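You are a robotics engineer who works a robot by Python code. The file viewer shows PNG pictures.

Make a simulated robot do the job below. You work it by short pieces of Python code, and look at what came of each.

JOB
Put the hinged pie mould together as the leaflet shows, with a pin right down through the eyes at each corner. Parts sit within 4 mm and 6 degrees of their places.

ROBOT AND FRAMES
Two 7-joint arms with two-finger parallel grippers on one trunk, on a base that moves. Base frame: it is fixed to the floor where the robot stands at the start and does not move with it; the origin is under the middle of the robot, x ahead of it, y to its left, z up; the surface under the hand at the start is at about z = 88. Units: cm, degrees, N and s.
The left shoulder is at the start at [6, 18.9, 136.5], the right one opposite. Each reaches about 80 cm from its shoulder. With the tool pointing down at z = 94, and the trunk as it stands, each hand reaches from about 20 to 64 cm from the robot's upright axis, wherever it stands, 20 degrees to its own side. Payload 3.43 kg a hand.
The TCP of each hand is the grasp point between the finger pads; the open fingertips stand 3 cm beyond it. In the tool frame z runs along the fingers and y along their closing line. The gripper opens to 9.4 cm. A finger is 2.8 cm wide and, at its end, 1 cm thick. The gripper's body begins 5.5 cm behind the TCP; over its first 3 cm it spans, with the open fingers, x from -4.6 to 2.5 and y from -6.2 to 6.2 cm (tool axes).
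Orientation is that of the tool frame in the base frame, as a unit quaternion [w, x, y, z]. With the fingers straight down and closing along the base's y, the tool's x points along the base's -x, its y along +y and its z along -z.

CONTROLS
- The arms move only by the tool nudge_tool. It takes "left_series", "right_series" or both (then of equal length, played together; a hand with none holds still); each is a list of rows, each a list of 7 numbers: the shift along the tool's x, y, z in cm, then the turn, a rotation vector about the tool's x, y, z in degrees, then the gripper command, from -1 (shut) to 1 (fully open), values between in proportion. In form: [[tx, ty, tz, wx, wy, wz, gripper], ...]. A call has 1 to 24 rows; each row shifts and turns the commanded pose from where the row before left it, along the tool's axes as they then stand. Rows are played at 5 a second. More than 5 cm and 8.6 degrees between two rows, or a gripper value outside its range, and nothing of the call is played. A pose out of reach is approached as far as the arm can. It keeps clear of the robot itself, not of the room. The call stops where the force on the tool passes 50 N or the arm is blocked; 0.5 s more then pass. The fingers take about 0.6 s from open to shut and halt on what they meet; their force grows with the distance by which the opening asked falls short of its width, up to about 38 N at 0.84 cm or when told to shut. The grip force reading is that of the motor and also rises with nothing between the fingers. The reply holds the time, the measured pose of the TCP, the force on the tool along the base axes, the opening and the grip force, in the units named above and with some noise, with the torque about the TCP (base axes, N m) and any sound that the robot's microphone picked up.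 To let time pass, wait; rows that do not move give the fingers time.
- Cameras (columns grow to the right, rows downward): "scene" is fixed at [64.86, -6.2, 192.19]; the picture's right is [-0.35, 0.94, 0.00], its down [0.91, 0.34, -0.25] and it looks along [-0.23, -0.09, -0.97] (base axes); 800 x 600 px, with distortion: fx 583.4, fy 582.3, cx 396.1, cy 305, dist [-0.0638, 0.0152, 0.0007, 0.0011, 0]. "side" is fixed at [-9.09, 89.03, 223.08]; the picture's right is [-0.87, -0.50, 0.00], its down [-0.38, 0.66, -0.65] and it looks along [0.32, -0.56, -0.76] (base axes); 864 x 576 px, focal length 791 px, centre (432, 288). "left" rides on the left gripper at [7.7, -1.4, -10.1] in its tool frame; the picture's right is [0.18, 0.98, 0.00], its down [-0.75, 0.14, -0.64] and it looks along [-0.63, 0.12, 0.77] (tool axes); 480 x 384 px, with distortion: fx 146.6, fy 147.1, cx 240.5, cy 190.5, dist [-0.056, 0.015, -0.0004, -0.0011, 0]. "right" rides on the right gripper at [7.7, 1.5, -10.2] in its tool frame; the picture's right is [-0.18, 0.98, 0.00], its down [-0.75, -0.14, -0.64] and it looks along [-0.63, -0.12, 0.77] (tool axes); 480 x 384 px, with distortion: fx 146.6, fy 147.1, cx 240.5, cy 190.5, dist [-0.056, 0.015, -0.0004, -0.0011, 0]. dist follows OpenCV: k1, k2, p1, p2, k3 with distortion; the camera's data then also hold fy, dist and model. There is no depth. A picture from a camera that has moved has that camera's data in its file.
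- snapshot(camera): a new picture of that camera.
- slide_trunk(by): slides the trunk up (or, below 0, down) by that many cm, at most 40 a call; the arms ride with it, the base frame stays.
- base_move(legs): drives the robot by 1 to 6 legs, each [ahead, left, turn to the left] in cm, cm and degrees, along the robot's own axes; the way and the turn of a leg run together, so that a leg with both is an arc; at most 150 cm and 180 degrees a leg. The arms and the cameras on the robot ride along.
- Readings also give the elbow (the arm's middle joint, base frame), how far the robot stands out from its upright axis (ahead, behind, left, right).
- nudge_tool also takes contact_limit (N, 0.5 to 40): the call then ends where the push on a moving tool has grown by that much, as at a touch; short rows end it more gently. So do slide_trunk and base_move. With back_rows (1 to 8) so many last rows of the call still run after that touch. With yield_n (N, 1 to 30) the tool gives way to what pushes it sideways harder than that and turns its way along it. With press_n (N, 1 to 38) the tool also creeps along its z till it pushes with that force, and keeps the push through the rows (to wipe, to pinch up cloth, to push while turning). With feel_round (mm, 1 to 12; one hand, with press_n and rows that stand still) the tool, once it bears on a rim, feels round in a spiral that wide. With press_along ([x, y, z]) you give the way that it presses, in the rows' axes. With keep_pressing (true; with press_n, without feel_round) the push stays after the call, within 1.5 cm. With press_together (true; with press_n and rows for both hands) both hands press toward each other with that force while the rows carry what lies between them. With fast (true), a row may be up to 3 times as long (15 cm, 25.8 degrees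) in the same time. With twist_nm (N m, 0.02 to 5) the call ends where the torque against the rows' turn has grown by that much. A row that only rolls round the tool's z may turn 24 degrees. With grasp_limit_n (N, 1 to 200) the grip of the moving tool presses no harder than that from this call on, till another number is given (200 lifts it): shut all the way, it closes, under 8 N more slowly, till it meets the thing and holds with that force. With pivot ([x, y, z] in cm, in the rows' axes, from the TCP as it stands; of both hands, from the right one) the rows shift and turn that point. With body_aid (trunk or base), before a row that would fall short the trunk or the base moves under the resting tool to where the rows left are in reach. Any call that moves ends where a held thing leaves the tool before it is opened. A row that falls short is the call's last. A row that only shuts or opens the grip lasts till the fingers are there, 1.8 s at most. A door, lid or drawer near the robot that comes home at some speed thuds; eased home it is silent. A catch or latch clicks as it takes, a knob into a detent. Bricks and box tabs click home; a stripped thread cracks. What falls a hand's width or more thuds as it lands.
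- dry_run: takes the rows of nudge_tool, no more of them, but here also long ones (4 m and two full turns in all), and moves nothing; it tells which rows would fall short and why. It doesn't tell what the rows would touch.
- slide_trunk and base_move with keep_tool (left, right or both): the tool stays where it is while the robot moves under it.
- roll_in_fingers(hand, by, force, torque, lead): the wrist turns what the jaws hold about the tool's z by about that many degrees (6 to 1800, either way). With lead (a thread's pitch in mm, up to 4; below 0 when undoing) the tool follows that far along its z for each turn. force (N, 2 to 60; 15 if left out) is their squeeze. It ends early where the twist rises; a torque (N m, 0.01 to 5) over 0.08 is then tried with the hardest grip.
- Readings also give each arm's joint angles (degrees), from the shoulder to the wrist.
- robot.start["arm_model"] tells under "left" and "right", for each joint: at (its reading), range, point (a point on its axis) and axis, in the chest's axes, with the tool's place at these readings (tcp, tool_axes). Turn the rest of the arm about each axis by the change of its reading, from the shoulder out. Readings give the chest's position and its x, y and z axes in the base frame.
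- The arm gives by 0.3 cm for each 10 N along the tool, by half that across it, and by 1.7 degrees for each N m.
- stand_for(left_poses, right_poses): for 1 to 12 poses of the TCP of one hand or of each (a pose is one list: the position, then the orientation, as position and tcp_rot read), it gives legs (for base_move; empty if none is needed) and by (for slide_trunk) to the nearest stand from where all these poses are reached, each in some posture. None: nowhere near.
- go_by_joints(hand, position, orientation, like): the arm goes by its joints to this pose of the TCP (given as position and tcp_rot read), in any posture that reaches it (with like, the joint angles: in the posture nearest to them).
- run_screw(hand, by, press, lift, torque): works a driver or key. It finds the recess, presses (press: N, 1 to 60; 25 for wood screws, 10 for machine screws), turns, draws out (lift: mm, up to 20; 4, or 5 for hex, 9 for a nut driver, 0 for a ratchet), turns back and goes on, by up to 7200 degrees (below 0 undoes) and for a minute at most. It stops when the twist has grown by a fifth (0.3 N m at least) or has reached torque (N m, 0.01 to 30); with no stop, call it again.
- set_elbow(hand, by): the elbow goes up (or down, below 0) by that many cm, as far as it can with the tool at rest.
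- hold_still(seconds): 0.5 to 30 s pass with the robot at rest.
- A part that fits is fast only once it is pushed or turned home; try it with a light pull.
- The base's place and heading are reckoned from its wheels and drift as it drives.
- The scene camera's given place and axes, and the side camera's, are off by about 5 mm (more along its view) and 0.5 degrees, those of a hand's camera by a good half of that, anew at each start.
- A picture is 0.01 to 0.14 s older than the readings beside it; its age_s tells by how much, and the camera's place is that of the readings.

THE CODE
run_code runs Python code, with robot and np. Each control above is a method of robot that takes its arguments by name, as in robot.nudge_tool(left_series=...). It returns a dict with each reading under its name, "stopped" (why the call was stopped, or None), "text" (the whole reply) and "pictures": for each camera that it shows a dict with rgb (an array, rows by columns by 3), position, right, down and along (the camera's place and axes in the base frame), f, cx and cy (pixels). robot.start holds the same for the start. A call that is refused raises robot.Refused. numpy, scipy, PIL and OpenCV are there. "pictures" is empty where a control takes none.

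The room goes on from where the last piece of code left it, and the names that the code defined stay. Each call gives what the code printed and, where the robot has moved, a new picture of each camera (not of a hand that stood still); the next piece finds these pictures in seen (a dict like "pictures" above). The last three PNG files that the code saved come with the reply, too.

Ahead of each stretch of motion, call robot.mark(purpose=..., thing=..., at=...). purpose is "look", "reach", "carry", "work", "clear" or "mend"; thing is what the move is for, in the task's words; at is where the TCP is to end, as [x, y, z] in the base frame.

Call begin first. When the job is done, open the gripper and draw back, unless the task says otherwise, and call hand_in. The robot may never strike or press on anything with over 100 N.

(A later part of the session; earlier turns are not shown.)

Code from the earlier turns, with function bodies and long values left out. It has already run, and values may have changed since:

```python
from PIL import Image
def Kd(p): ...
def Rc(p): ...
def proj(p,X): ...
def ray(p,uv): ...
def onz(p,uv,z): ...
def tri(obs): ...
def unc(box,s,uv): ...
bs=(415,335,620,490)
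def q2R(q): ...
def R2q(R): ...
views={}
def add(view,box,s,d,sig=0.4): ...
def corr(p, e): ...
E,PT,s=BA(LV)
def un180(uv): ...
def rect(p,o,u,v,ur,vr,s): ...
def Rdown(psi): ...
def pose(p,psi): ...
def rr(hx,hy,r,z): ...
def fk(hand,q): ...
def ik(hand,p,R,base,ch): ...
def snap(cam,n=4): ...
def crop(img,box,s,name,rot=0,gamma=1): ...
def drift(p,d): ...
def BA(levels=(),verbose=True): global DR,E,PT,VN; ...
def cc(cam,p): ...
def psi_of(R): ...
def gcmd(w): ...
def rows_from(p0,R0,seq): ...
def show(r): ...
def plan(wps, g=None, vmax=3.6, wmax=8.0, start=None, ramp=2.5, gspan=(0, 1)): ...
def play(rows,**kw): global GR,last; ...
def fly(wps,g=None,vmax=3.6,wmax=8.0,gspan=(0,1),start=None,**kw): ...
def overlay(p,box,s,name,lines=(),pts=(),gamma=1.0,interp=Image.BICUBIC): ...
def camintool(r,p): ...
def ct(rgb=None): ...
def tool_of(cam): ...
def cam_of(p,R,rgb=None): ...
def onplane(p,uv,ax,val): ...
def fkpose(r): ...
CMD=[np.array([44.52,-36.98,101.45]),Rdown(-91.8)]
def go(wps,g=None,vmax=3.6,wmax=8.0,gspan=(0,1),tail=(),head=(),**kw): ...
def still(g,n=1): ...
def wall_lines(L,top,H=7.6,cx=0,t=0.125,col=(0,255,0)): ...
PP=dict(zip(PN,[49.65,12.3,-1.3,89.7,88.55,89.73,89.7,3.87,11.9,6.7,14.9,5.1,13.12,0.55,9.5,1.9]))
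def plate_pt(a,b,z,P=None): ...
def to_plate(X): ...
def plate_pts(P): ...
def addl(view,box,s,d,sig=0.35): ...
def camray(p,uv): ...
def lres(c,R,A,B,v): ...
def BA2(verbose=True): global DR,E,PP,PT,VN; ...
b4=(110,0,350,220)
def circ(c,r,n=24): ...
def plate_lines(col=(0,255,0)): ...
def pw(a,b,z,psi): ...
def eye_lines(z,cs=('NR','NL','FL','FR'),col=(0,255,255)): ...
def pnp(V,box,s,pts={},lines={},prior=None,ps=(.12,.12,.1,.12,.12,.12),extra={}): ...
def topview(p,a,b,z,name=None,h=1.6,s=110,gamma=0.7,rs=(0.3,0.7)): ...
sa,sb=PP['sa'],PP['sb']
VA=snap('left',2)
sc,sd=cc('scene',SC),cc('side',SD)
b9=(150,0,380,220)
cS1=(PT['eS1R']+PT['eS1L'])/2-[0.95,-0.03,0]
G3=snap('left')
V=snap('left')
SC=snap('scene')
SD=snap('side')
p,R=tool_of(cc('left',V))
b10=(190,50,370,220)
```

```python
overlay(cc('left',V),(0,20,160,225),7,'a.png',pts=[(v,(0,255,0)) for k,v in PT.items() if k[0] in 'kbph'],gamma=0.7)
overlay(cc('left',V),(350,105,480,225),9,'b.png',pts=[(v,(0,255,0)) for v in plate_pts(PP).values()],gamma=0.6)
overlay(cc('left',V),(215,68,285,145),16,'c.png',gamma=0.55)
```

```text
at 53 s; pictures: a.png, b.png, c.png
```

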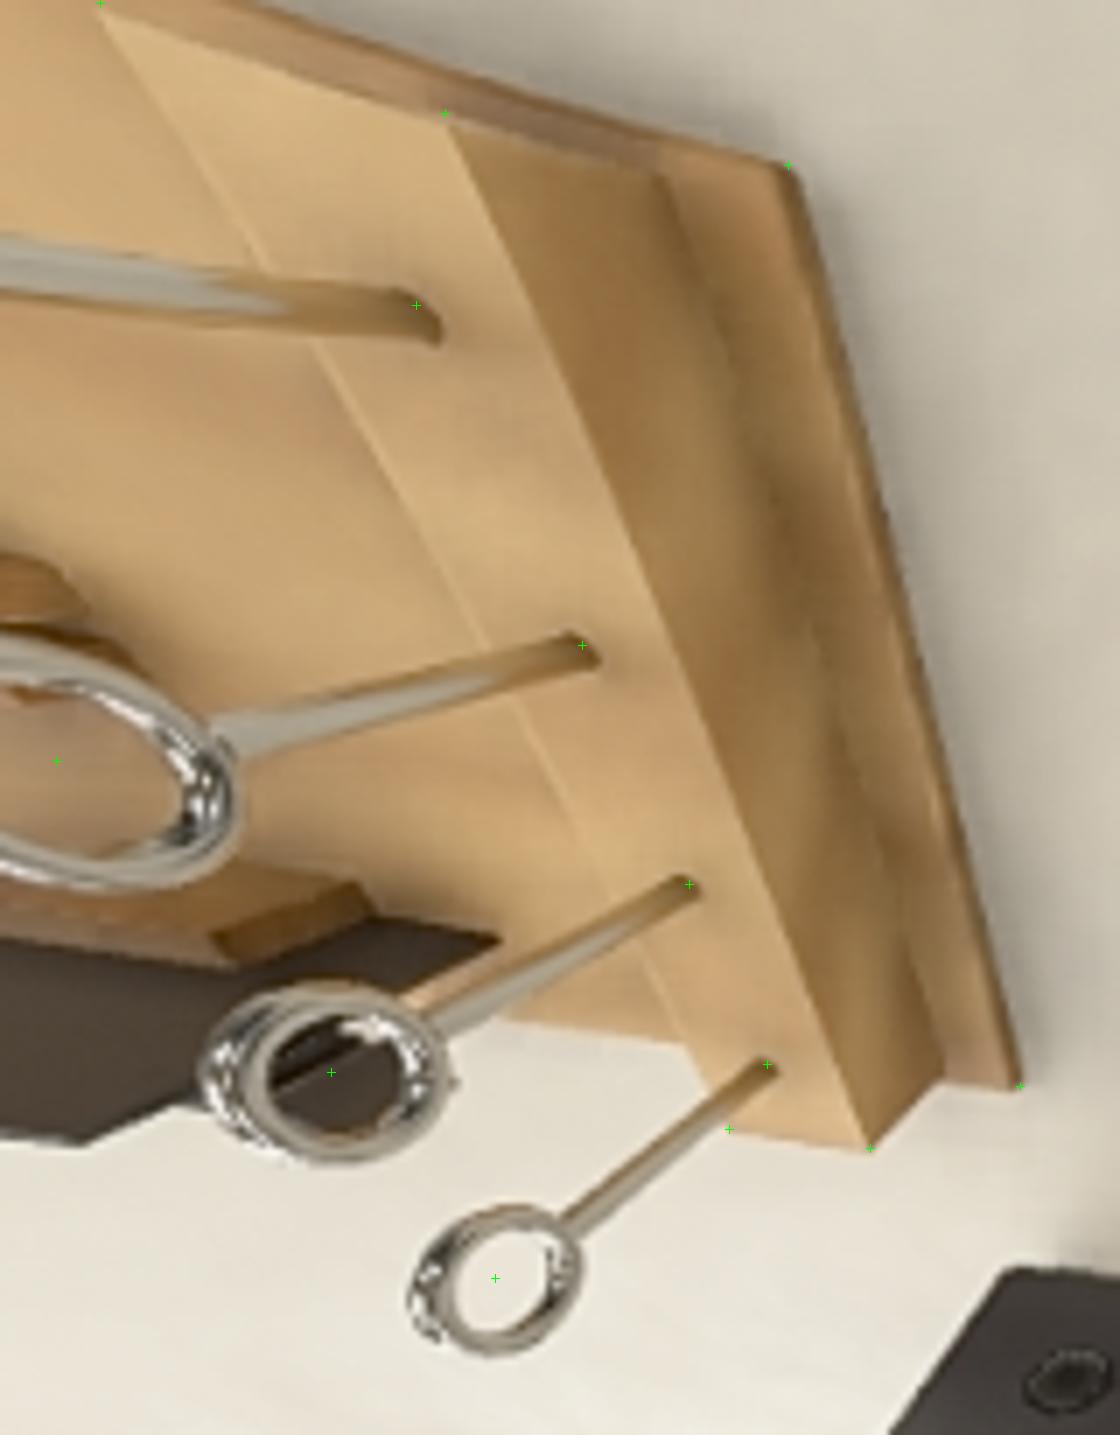

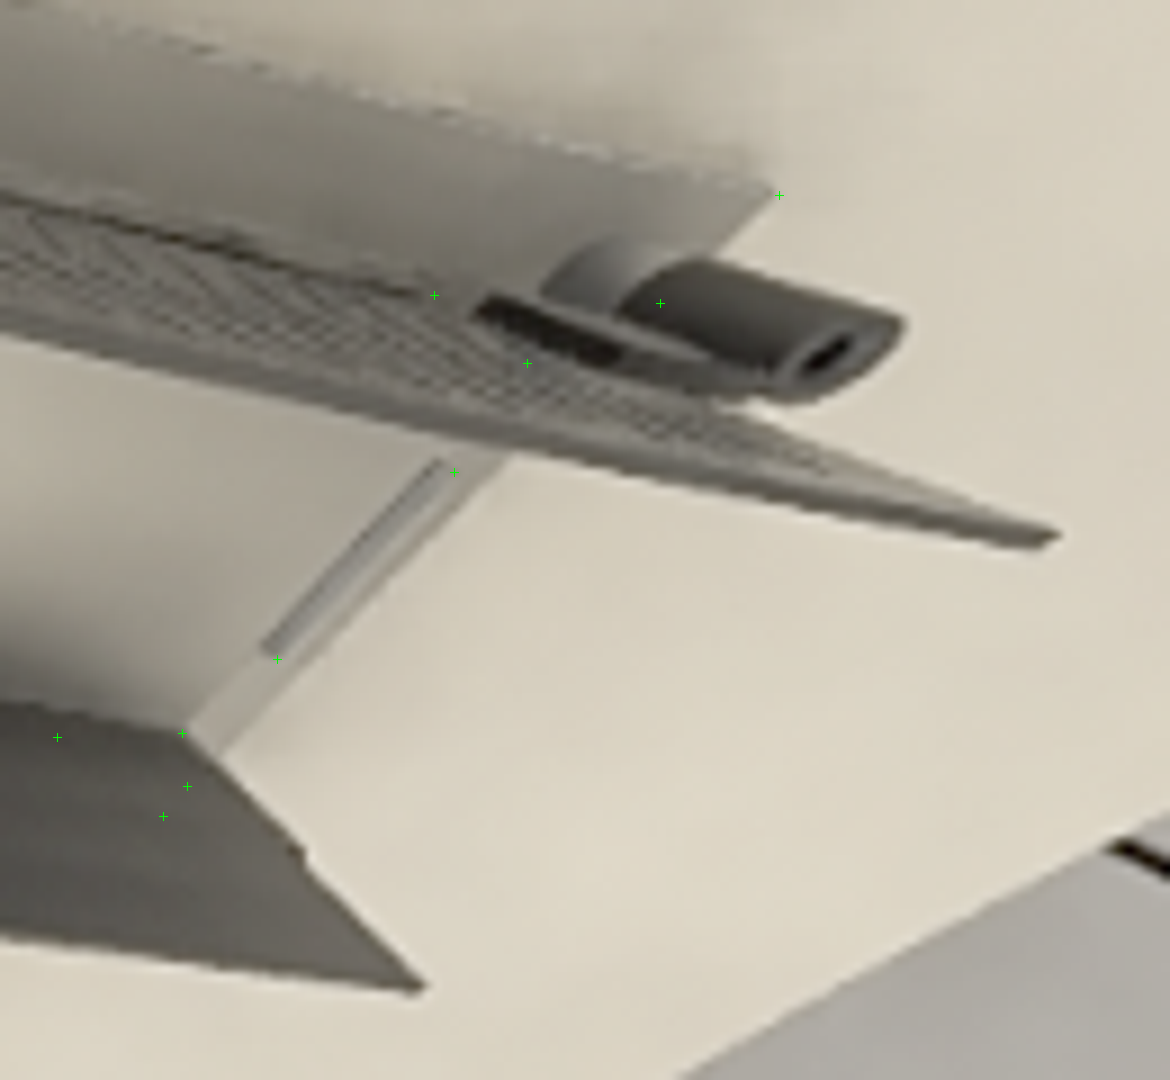

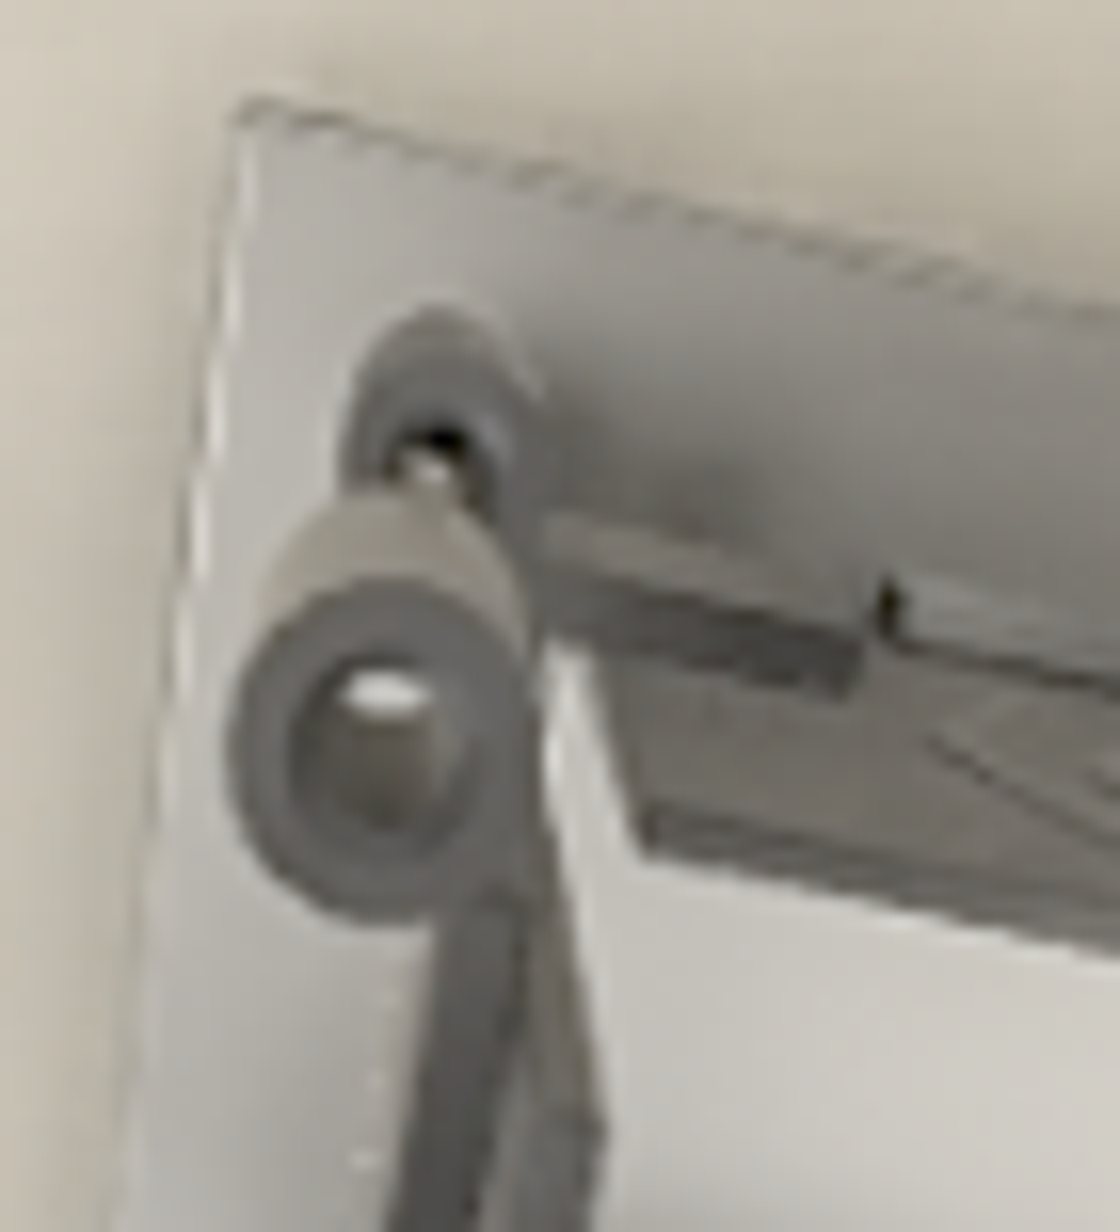

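```python
add('left10',(0,20),7,dict(bNR=(97,10),bNL=(449,123),kNL=(789,165),kFL=(1021,1090),bFL=(870,1150),bFR=(729,1131),h1=(415,317),h2=(581,651),h3=(686,887),h4=(765,1068),p3=(331,1074),p4=(497,1280),S2Lb=(503,938)),0.5)
add('left10',(350,105),9,dict(cNL=(777,192),jFL=(276,660),jNL=(452,467),rFL=(183,732),wNL=(833,354),tNL=(1052,541),tFL=(424,990)),0.5)
add('left10',(215,68),16,dict(cNR=(240,105),gNR=(895,636),wNR=(440,472),tNR=(642,826)),0.3)
addl('left10',b10,8,dict(cNR_cFR=[(296,400),(262,720),(242,900)],rFR_rFL=[(600,946),(1000,1018),(1400,1084)]))
add('side1',(360,240),10,dict(wNR=(652,697)),0.4)
add('side1',(290,255),7,dict(tFL=(186,765)),0.4); add('scene0',bs,6.5,dict(tFL=(1126,806)),0.4)
BA2()
p,R=tool_of(VN['left10']); print('tool',to_plate(p),psi_of(R)-PP['yaw'],np.degrees(R[:2,2]))
c=VN['left10']
print('wNR',to_plate(PT['wNR']),to_plate(onz(c,unc((215,68),16,(440,472)),92.05)),'tNR',to_plate(onz(c,unc((215,68),16,(642,826)),95.95)))
e=onplane(ct(),unc((215,68),16,(383,752)),2,0.9); print('held eye in tool',e,'plate',to_plate(p+R@e))
sc,sd=cc('scene',SC),cc('side',SD)
print('tri held eye',to_plate(tri([(c,unc((215,68),16,(383,752))),(sd,unc((360,240),10,(648,486)))])[0]))
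print('far held eye',to_plate(onz(sc,unc((400,310),8,(321,765)),98.45)))
for k in ['p1','p2','p3','p4','h1','h2','h3','h4']: print(k,PT[k])
for a,b in [((100,246),(100,305)),((400,673),(410,712)),((560,920),(570,972))]:
    print(onplane(c,unc((0,20),7,a),1,-18.15),onplane(c,unc((0,20),7,b),1,-18.15))
```

```text
{'scene': array([ 0.2 , -0.19,  0.09, -0.05,  0.31, -0.21]), 'side': array([ 0.23, -0.1 ,  0.06, -0.08, -0.09,  0.16]), 'left': array([ 0.13,  0.13,  0.3 , -0.19,  0.02,  0.09]), 'right': array([ 0.08, -0.03,  0.08,  0.04,  0.03,  0.14])} drift [-0.24 -0.03  0.45] cost 99.66659093794573 668
{'left0': array([-0.02,  0.01, -0.02,  0.01,  0.04,  0.03]), 'right0': array([ 0.02, -0.01,  0.01,  0.01,  0.  ,  0.02]), 'left1': array([-0.05, -0.01, -0.09,  0.  ,  0.07, -0.06]), 'left2': array([ 0.08, -0.08,  0.  , -0.03, -0.01, -0.01]), 'left3': array([-0.06,  0.11,  0.05, -0.07,  0.04, -0.05]), 'left4': array([ 0.02,  0.05,  0.02,  0.  ,  0.  , -0.  ]), 'left6': array([ 0.02, -0.01,  0.06,  0.04, -0.05,  0.1 ]), 'left5': array([ 0.03,  0.02, -0.06,  0.02,  0.03, -0.04]), 'left7': array([-0.04,  0.  ,  0.1 , -0.03, -0.04,  0.01]), 'left9': array([-0.05,  0.02,  0.05, -0.02, -0.03, -0.01]), 'left8': array([ 0.05, -0.06, -0.07,  0.01,  0.02, -0.  ]), 'left10': array([ 0.08, -0.02, -0.02,  0.02, -0.08,  0.06])}
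{'cx': 49.638, 'cy': 12.292, 'yaw': -1.139, 'zr': 89.601, 'zc': 88.359, 'zs': 89.577, 'zg': 89.532, 'ra': 3.89, 'rb': 11.919, 'ca': 6.735, 'cb': 14.9, 'sa': 5.112, 'sb': 13.142, 'gw': 0.62, 'gl': 9.487, 'gs': 2.012}
big scene0 bNL [0.78 0.52]
big left0 L2L [-1.   -0.65]
big scene0 gFL [-0.27  0.96]
big left0 jNR [0.15 0.99]
big left0 jNL [-0.35  1.11]
big left10 S2Lb [-0.42 -0.9 ]
tool [  0.2  -12.52  99.4 ] -0.007152953251186034 [-0.24  0.07]
wNR [ -5.18 -13.19  92.09] [ -5.18 -13.2   92.05] tNR [ -4.21 -11.95  95.95]
held eye in tool [ 5.07 -0.94  0.9 ] plate [ -4.87 -13.47  98.52]
tri held eye [ -4.89 -13.47  98.59]
far held eye [  5.33 -13.45  98.45]
p1 [ 44.26 -18.03  98.19]
p2 [ 48.3  -18.11  98.18]
p3 [ 52.27 -18.25  98.18]
p4 [ 56.24 -18.39  98.18]
h1 [ 44.32 -18.06  91.84]
h2 [ 48.32 -18.15  91.84]
h3 [ 52.32 -18.26  91.84]
h4 [ 56.28 -18.38  91.84]
[ 44.08 -18.15  94.6 ] [ 44.54 -18.15  94.97]
[ 48.07 -18.15  94.55] [ 48.52 -18.15  94.72]
[ 51.75 -18.15  94.39] [ 52.53 -18.15  94.69]
at 53 s; pictures: none, as the robot has not moved
```

```python
CMD[:]=tool_of(VN['left10'])
go([pw(-0.02,-12.24,99.25,0),pw(-0.02,-12.24,98.9,0),pw(-0.02,-12.22,95.55,0)],vmax=0.33,contact_limit=3)
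V=snap('left'); SC=snap('scene'); SD=snap('side'); sc,sd=cc('scene',SC),cc('side',SD)
z=CMD[0][2]-0.9
Image.fromarray(np.hstack([topview(sc,sa,-sb,z),topview(sd,-sa,-sb,z),topview(sd,sa,-sb,z)])).save('a.png')
overlay(cam_of(*CMD,V['rgb']),b10,8,'b.png',plate_lines(),gamma=0.6)
```

```text
t 56.0 stop stopped in row 13 (left hand): the force on the tool changed by as much as was asked; the commanded pose now lies on the row's line, as far along as the tool got pos [49.57, -0.27, 96.59] psi -1.03 zaxis(deg) [-0.   -0.34] F [-0.2, -0.4, 0.5] T [-0.01, 0.0, -0.02] open 0.66 37.8 q [64.7, 48.5, 40.3, 88.3, 7.7, 2.9, -21.6] chest [-0.93, -14.35, 136.47]
   >> left joints allow a turn about the tool's z of: [150.0, -350.0]
   >> stopped in row 13 (left hand): the force on the tool changed by as much as was asked; the commanded pose now lies on the row's line, as far along as the tool got
read-cmd [ 0.19 -0.34  1.04]
at 56 s; pictures: scene, left, side, a.png, b.png
```

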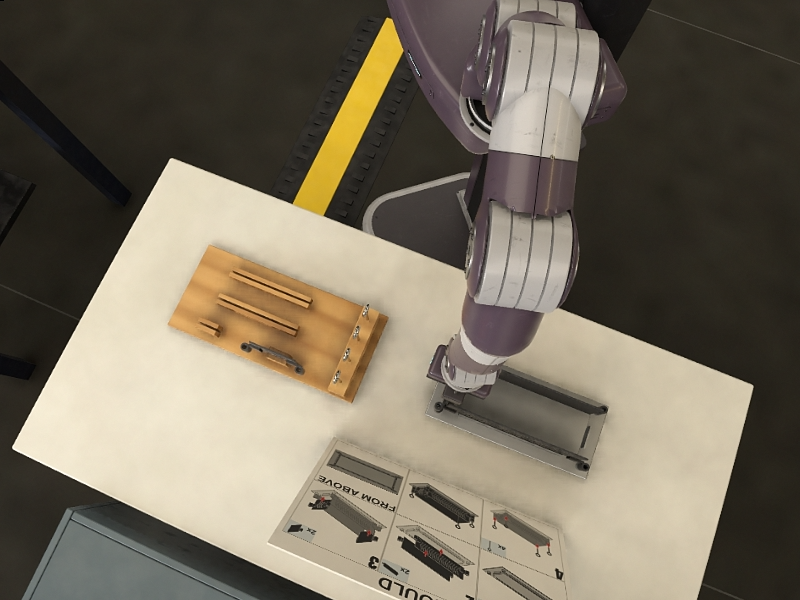

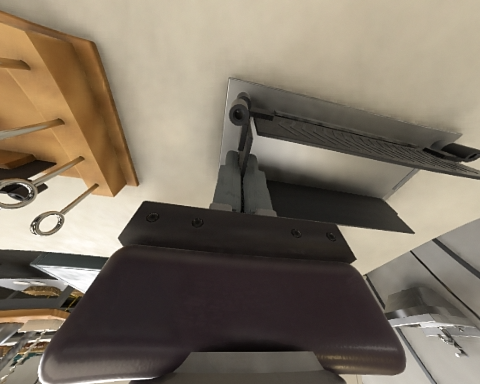

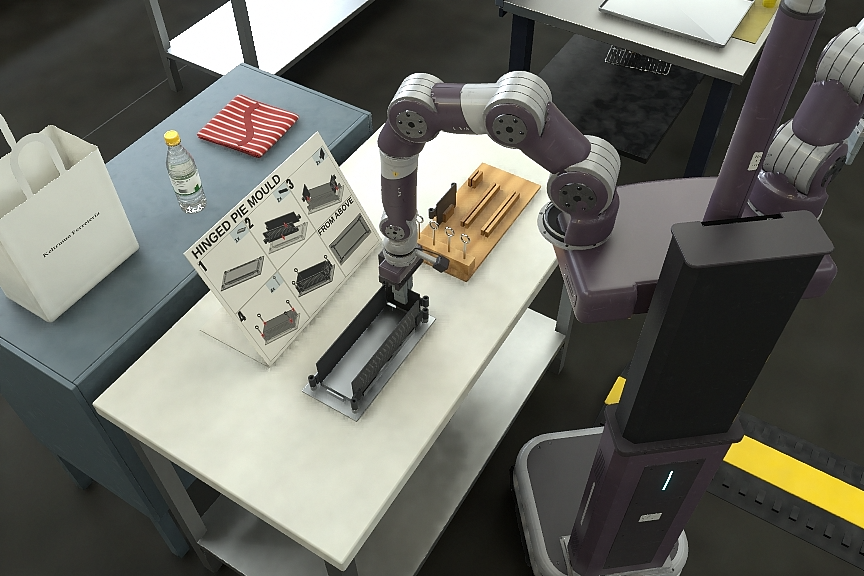

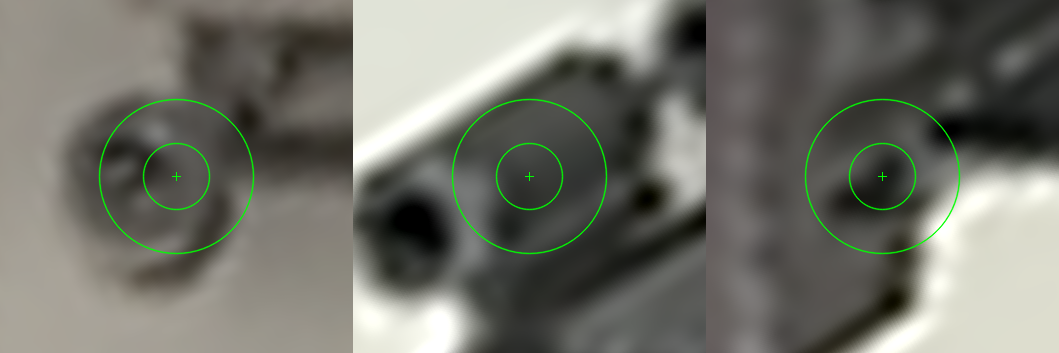

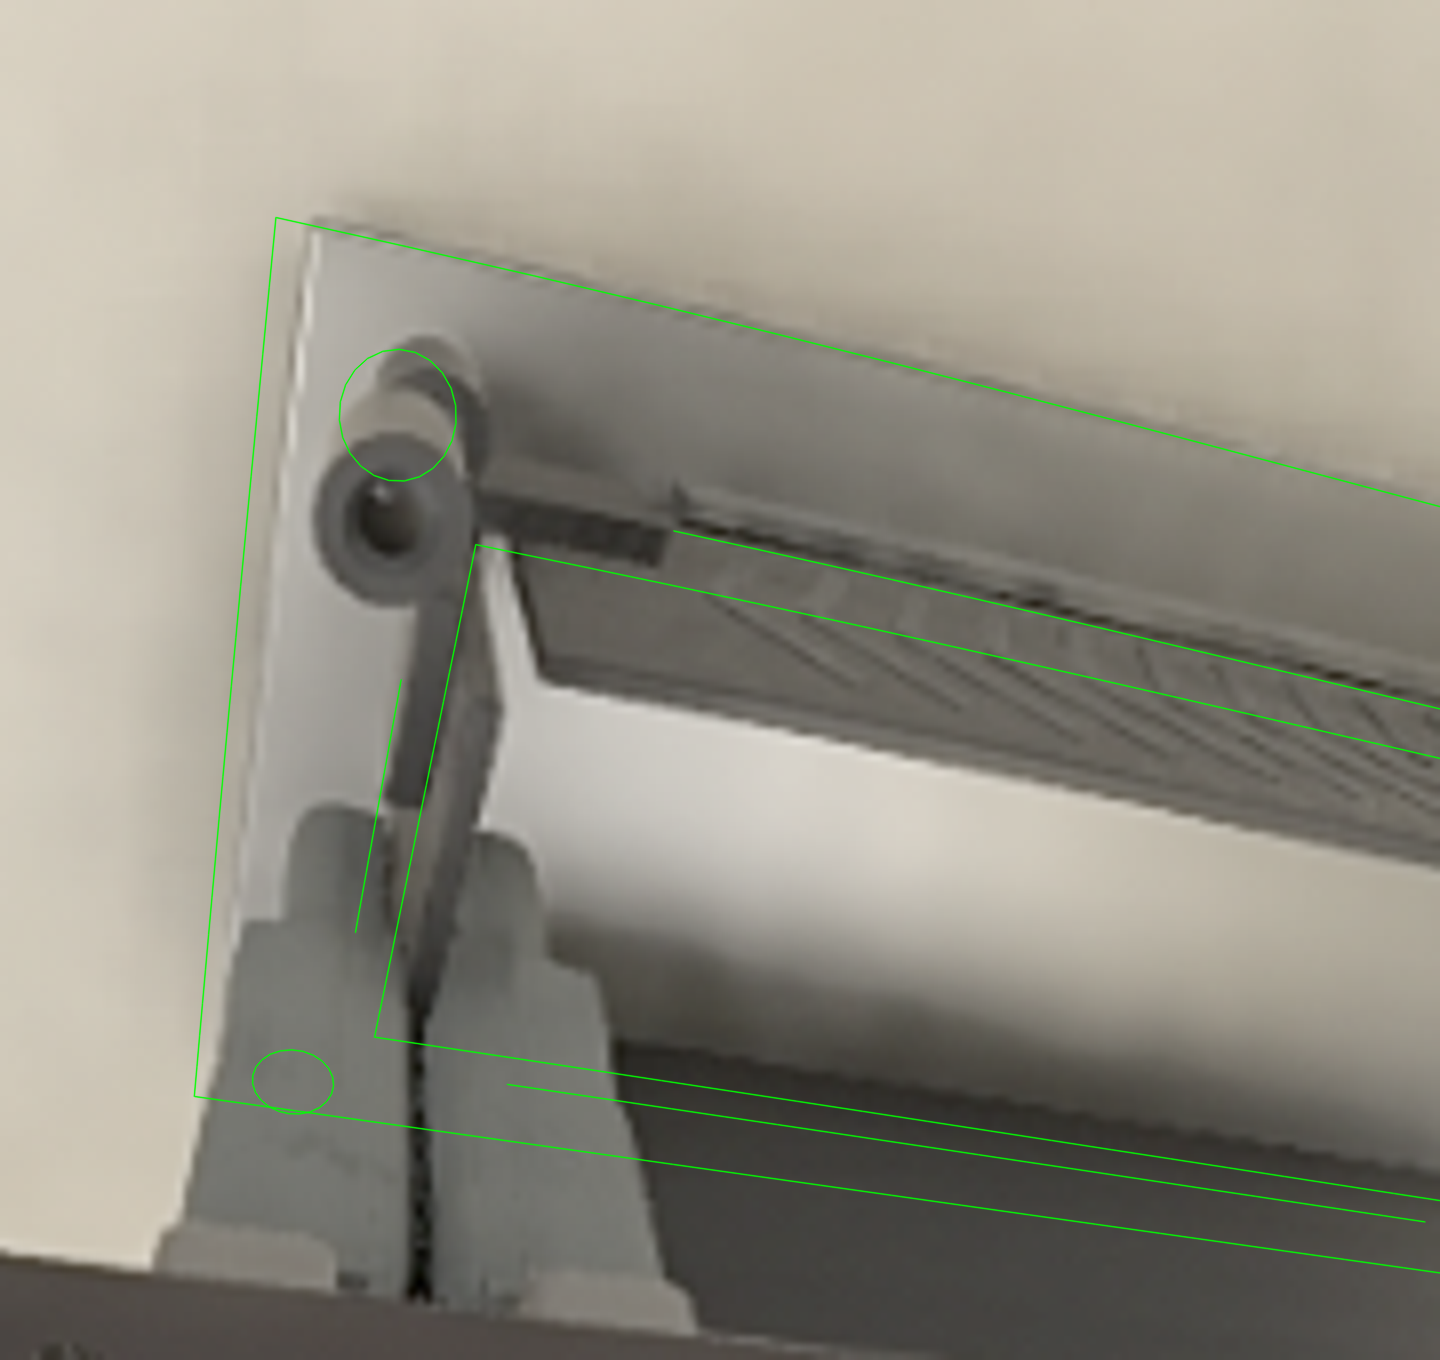

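```python
PT['tNR']=plate_pt(-4.21,-11.95,95.95)
c=pnp(V,b10,8,dict(cNR=(311,220),gNR=(684,519),tNR=(541,668)),dict(cNR_cFR=[(283,450),(252,790)],rFR_rFL=[(700,1052),(1400,1166)],cNR_cNL=[(800,335),(1400,492)]))
p,R=tool_of(c); print('eye',to_plate(p+R@[5.07,-0.94,0.9]),'bottom',to_plate(p+R@[-.04,0,6.9]))
print('far eye',to_plate(onz(sc,proj(sc,plate_pt(sa-0.05,-sb-0.33,z))[0],p[2]-0.9)))
```

```text
pnp e [ 0.01  0.01  0.01 -0.09 -0.03  0.07] res px [-0.01  0.15  0.01 -0.18  0.05 -0.23  0.33 -0.41 -0.18 -0.14 -0.11 -0.02]
tool [49.36 -0.24 96.59] plate [ -0.03 -12.53  96.59] psi -1.16 rel -0.02 tilt [ 0.01 -0.33]
eye [ -5.1  -13.47  95.69] bottom [  0.01 -12.57  89.69]
far eye [  5.16 -13.51  95.69]
at 56 s; pictures: none, as the robot has not moved
```

```python
CMD[:]=[p,R]
robot.mark(purpose='carry',thing='first short wall into the right groove',at=list(plate_pt(0,-12.2,95.3)))
go([pw(-0.03,-12.48,96.75,0),pw(-0.04,-12.22,96.75,0)],vmax=0.2)
V=snap('left')
overlay(cam_of(*CMD,V['rgb']),b10,8,'b.png',plate_lines(),pts=[(PT['tNR'],(255,0,0))],gamma=0.6)
```

```text
t 57.5 stop None pos [49.42, 0.06, 96.66] psi -1.15 zaxis(deg) [-0.11  0.12] F [0.2, -1.2, -1.1] T [-0.04, -0.03, -0.05] open 0.66 38.3 q [65.1, 48.0, 40.5, 88.3, -1.2, 3.1, -13.1] chest [-0.96, -14.36, 136.46]
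   >> left joints allow a turn about the tool's z of: [320.0, -350.0]
read-cmd [ 0.06 -0.01 -0.09]
at 58 s; pictures: scene, left, side, b.png
```

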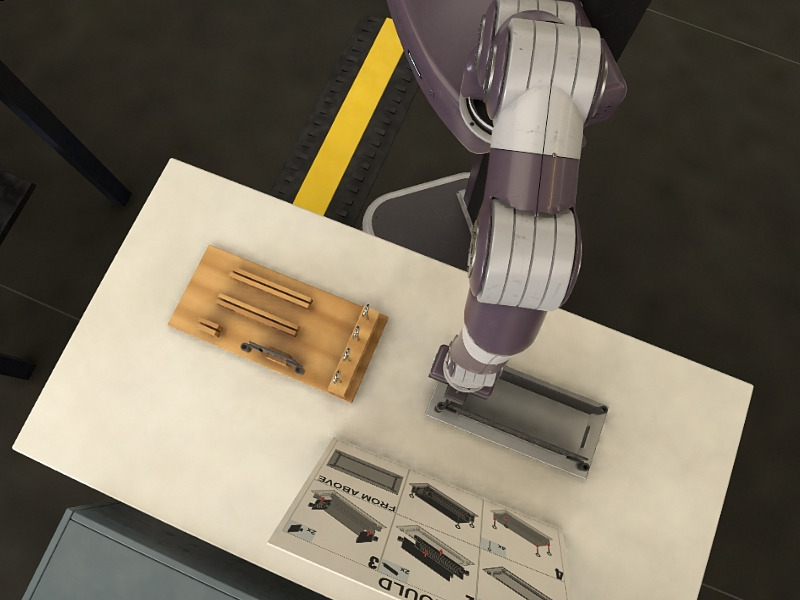

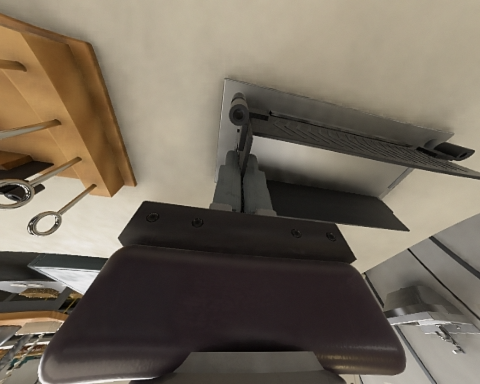

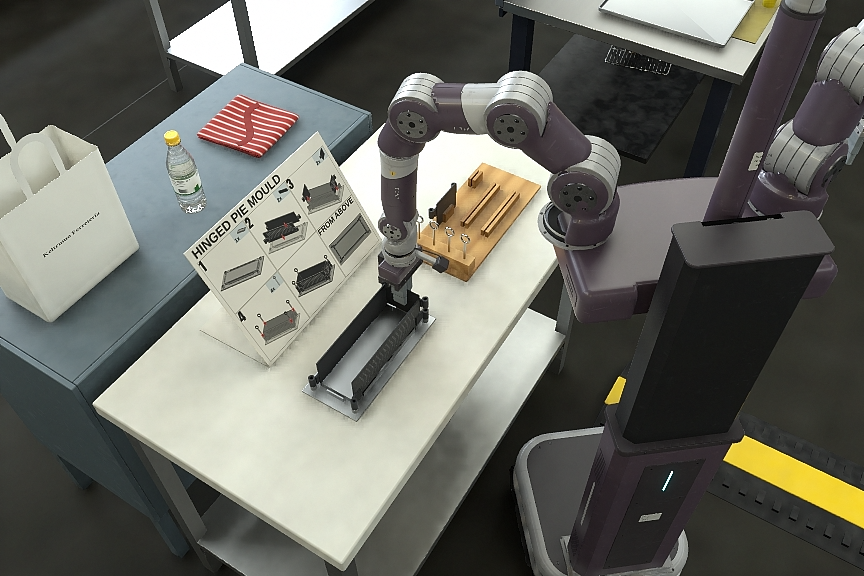

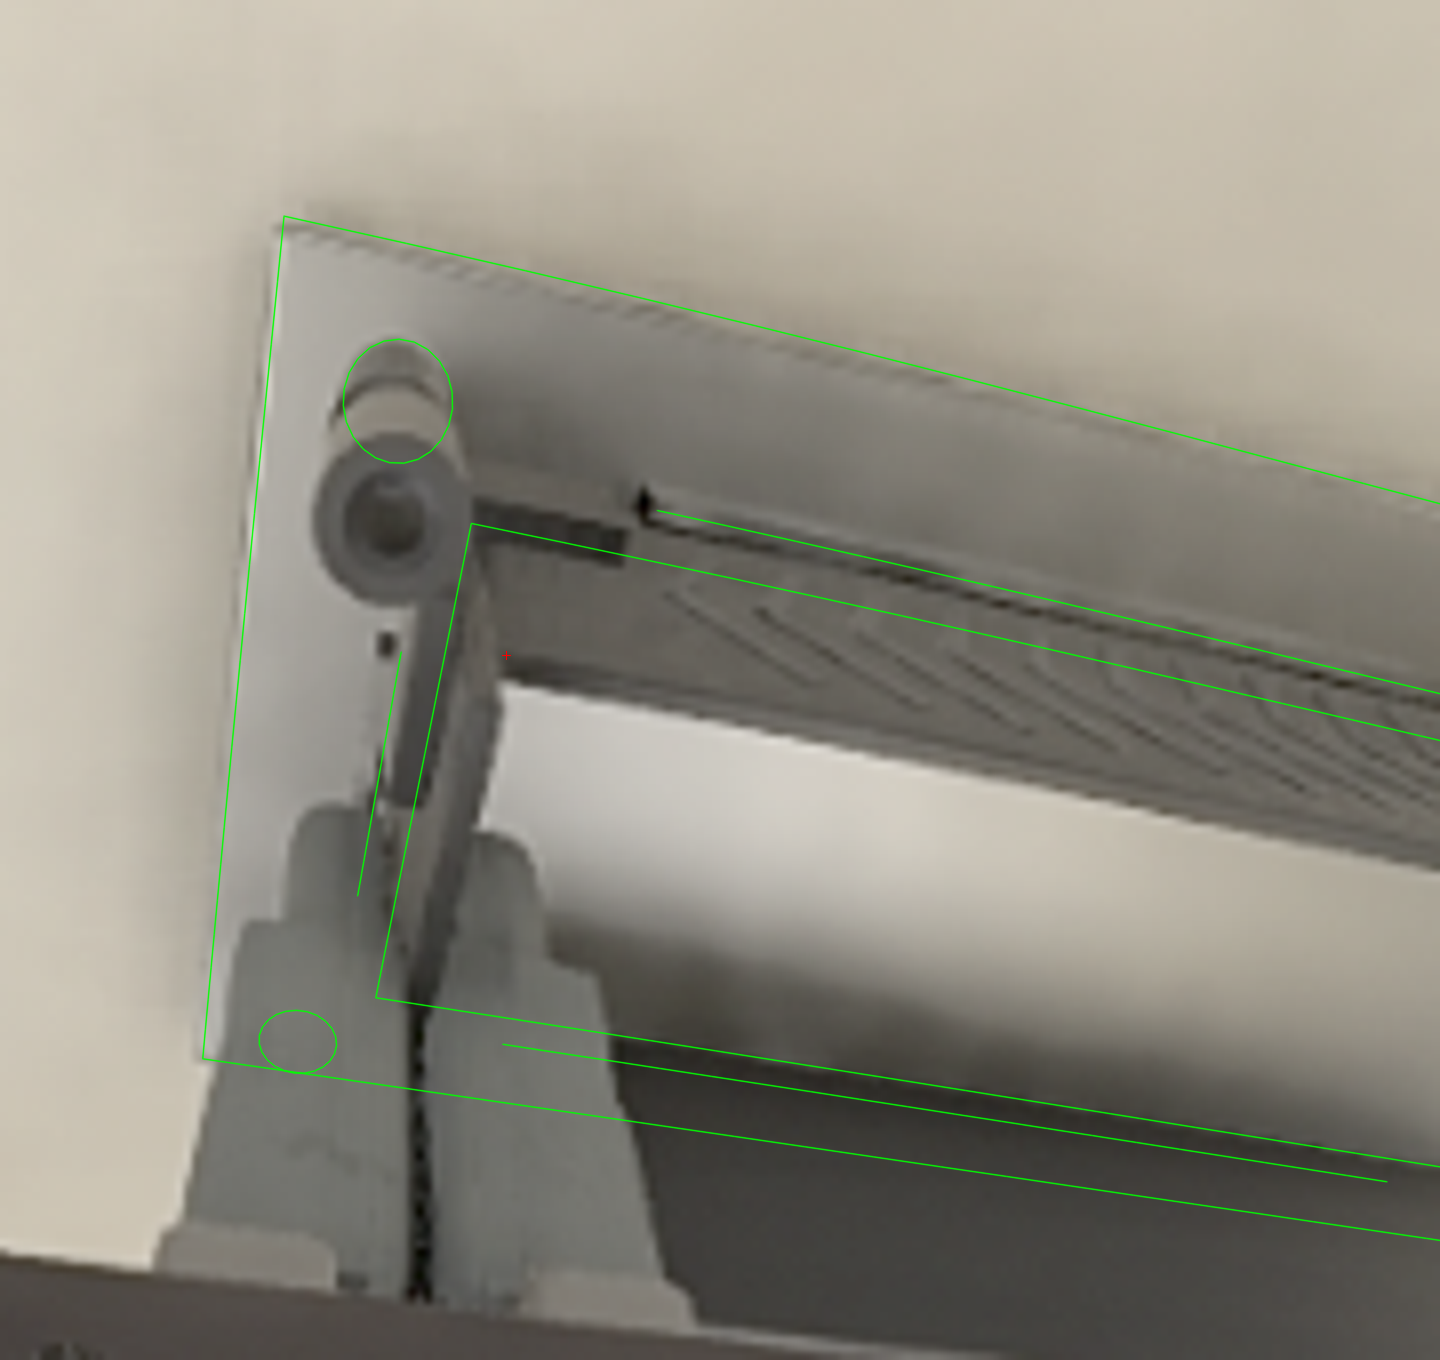

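```python
c=pnp(V,b10,8,dict(cNR=(277,225),gNR=(648,519),tNR=(500,667)),dict(cNR_cFR=[(252,450),(222,790)],rFR_rFL=[(700,1055),(1400,1166)],cNR_cNL=[(800,345),(1400,502)]))
CMD[:]=tool_of(c)
go([pw(-0.06,-12.19,96.2,0),pw(-0.05,-12.2,95.0,0)],vmax=0.14,contact_limit=3)
V=snap('left'); SC=snap('scene'); SD=snap('side'); sc,sd=cc('scene',SC),cc('side',SD)
z=94.5
Image.fromarray(np.vstack([np.hstack([topview(sc,sa,-sb,z),topview(sd,-sa,-sb,z),topview(sd,sa,-sb,z),topview(sc,-sa,-sb,z)]),np.hstack([topview(c_,i*sa,sb,92.05) for c_ in (sc,sd) for i in(-1,1)])])).save('a.png')
overlay(cam_of(plate_pt(-0.05,-12.2,95.35),Rdown(PP['yaw']),V['rgb']),b10,8,'b.png',plate_lines(),pts=[(PT['tNR'],(255,0,0))],gamma=0.6)
```

```text
pnp e [ 0.09 -0.16  0.04  0.01  0.07  0.  ] res px [-0.11  0.02  0.24 -0.09 -0.24 -0.13  0.31  0.06 -0.02  0.11 -0.21  0.03]
tool [49.27  0.13 96.67] plate [ -0.13 -12.17  96.67] psi -1.17 rel -0.03 tilt [-0.14  0.13]
t 60.4 stop stopped in row 12 (left hand): the force on the tool changed by as much as was asked; the commanded pose now lies on the row's line, as far along as the tool got pos [49.36, 0.17, 95.44] psi -1.03 zaxis(deg) [0.   0.11] F [0.1, 0.0, 2.6] T [-0.04, -0.1, -0.02] open 0.66 37.8 q [65.1, 50.7, 40.7, 86.1, -2.3, 2.5, -12.0] chest [-0.96, -14.37, 136.46]
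   >> left joints allow a turn about the tool's z of: [320.0, -350.0]
   >> stopped in row 12 (left hand): the force on the tool changed by as much as was asked; the commanded pose now lies on the row's line, as far along as the tool got
read-cmd [0.01 0.07 0.44]
at 60 s; pictures: scene, left, side, a.png, b.png
```

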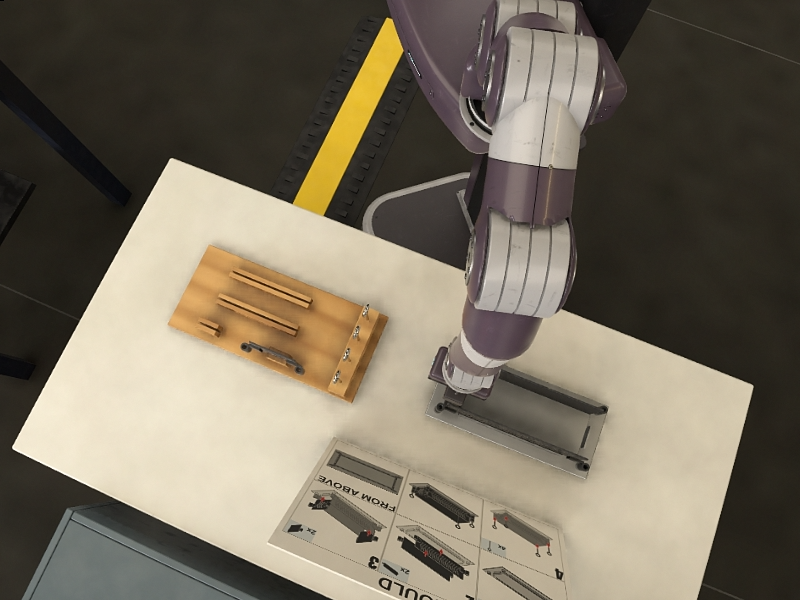

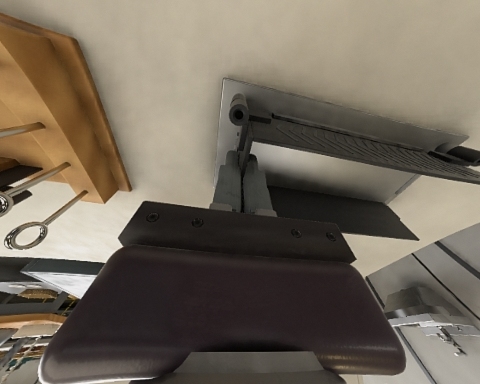

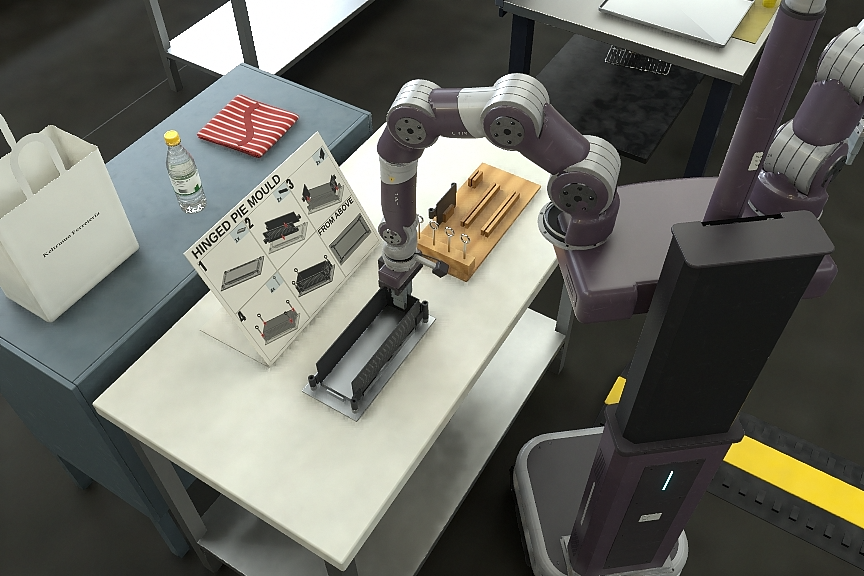

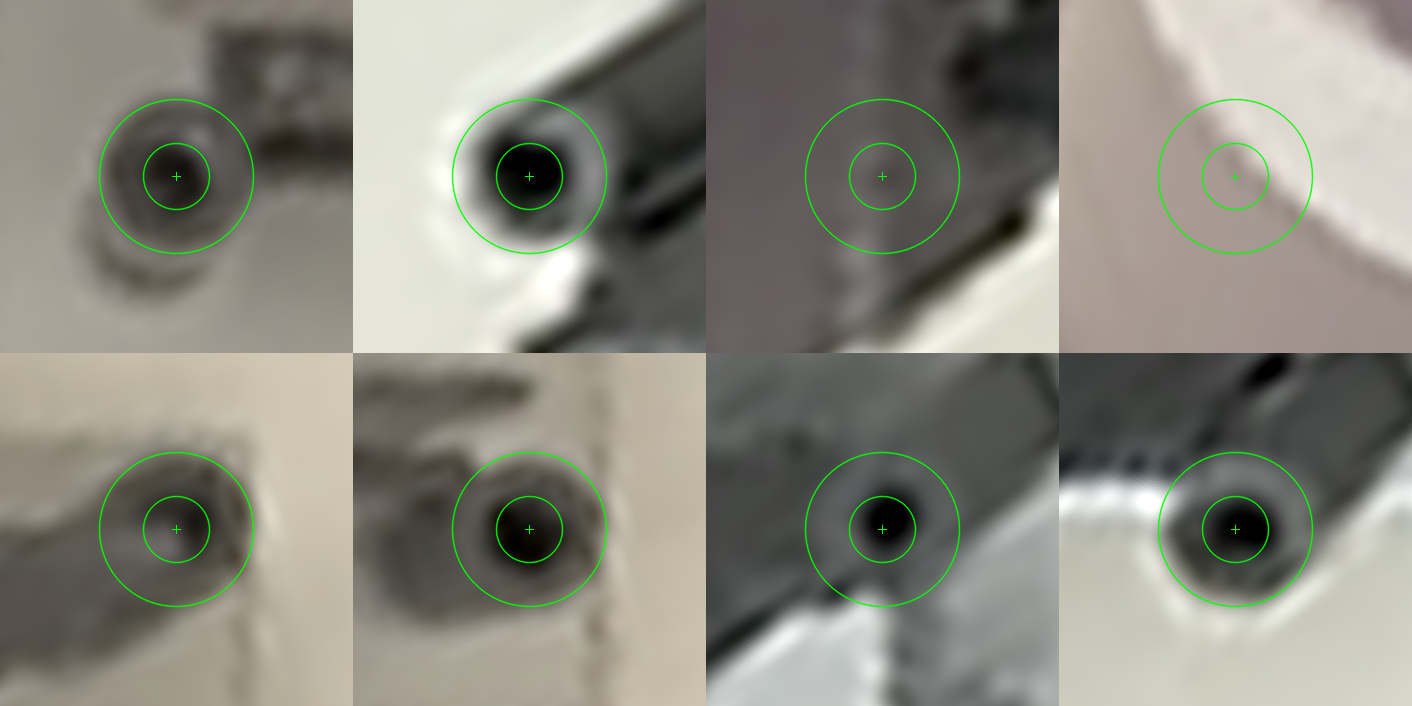

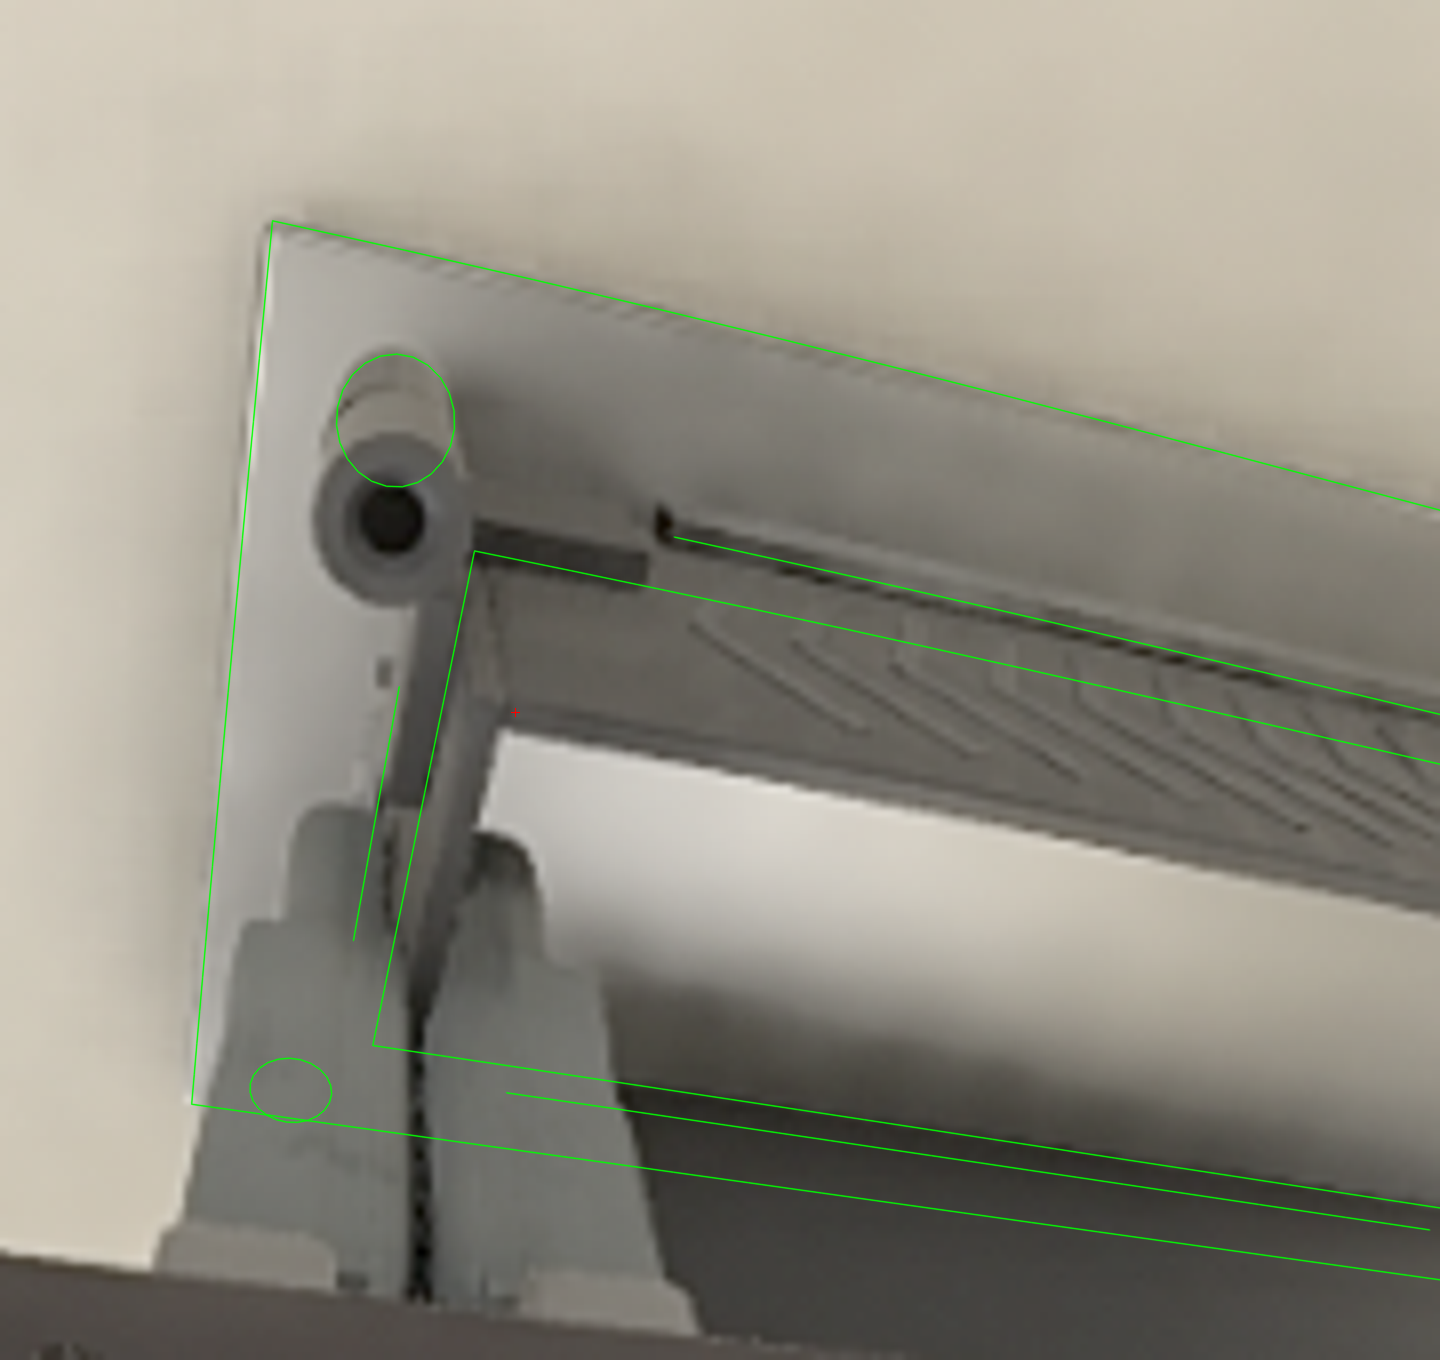

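```python
robot.mark(purpose='clear',thing='first short wall',at=list(plate_pt(-0.06,-12.15,100.5)))
CMD[:]=[plate_pt(-0.06,-12.15,95.35),Rdown(-1.1)]
go([pw(-0.06,-12.15,100.5,0)],g=gcmd(2.6),vmax=2.5,gspan=(-1,0),head=[[0,0,0,0,0,0,gcmd(1.2)],[0,0,0,0,0,0,gcmd(2.2)]])
VA=snap('left',3)
cS2=(PT['eS2R']+PT['eS2L'])/2-[0.95,-0.03,0]; print(cS2)
robot.mark(purpose='reach',thing='second short wall',at=[cS2[0],cS2[1],95.5])
go([(50,-3,105,-8),(55,-26,105.5,-80),(cS2[0],cS2[1],101.5,-91.8)],vmax=4.2,wmax=8.4)
V=snap('left'); views['left12']=('left',V); SC=snap('scene'); SD=snap('side'); sc,sd=cc('scene',SC),cc('side',SD)
def corners(zs,name='a.png'): Image.fromarray(np.vstack([np.hstack([topview(c,i*PP['sa'],j*PP['sb'],zs[(j+1)//2]) for c in (sc,sd) for j in(-1,1)]) for i in(-1,1)])).save(name)
corners((94.5,92.05))
overlay(cc('left',V),b9,6,'b.png',pts=[(v,(0,255,0)) for k,v in PT.items() if 'L1' not in k and 'L2' not in k and 'S1' not in k],gamma=0.6)
overlay(cc('left',VA),b10,8,'c.png',plate_lines()+eye_lines(94.5),gamma=0.6)
```

```text
t 62.5 stop None pos [49.52, 0.12, 100.57] psi -1.15 zaxis(deg) [-0.11  0.23] F [-0.2, -1.1, 0.4] T [0.0, -0.02, 0.01] open 2.55 0.2 q [65.0, 40.8, 40.0, 93.4, -1.6, 5.8, -12.6] chest [-0.96, -14.35, 136.46]
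   >> left joints allow a turn about the tool's z of: [320.0, -350.0]
read-cmd [ 0.18 -0.03  0.07]
[ 55.99 -30.39  94.57]
t 65.8 stop None pos [56.22, -30.71, 101.58] psi -91.62 zaxis(deg) [0.16 0.16] F [-0.3, -0.2, 0.4] T [0.01, -0.01, -0.02] open 2.55 0.0 q [21.0, 55.4, 25.5, 71.6, -0.1, 27.3, -60.6] chest [-0.95, -14.48, 136.68]
   >> left joints allow a turn about the tool's z of: [110.0, -230.0]
read-cmd [ 0.23 -0.32  0.08]
at 66 s; pictures: scene, left, side, a.png, b.png, c.png
```

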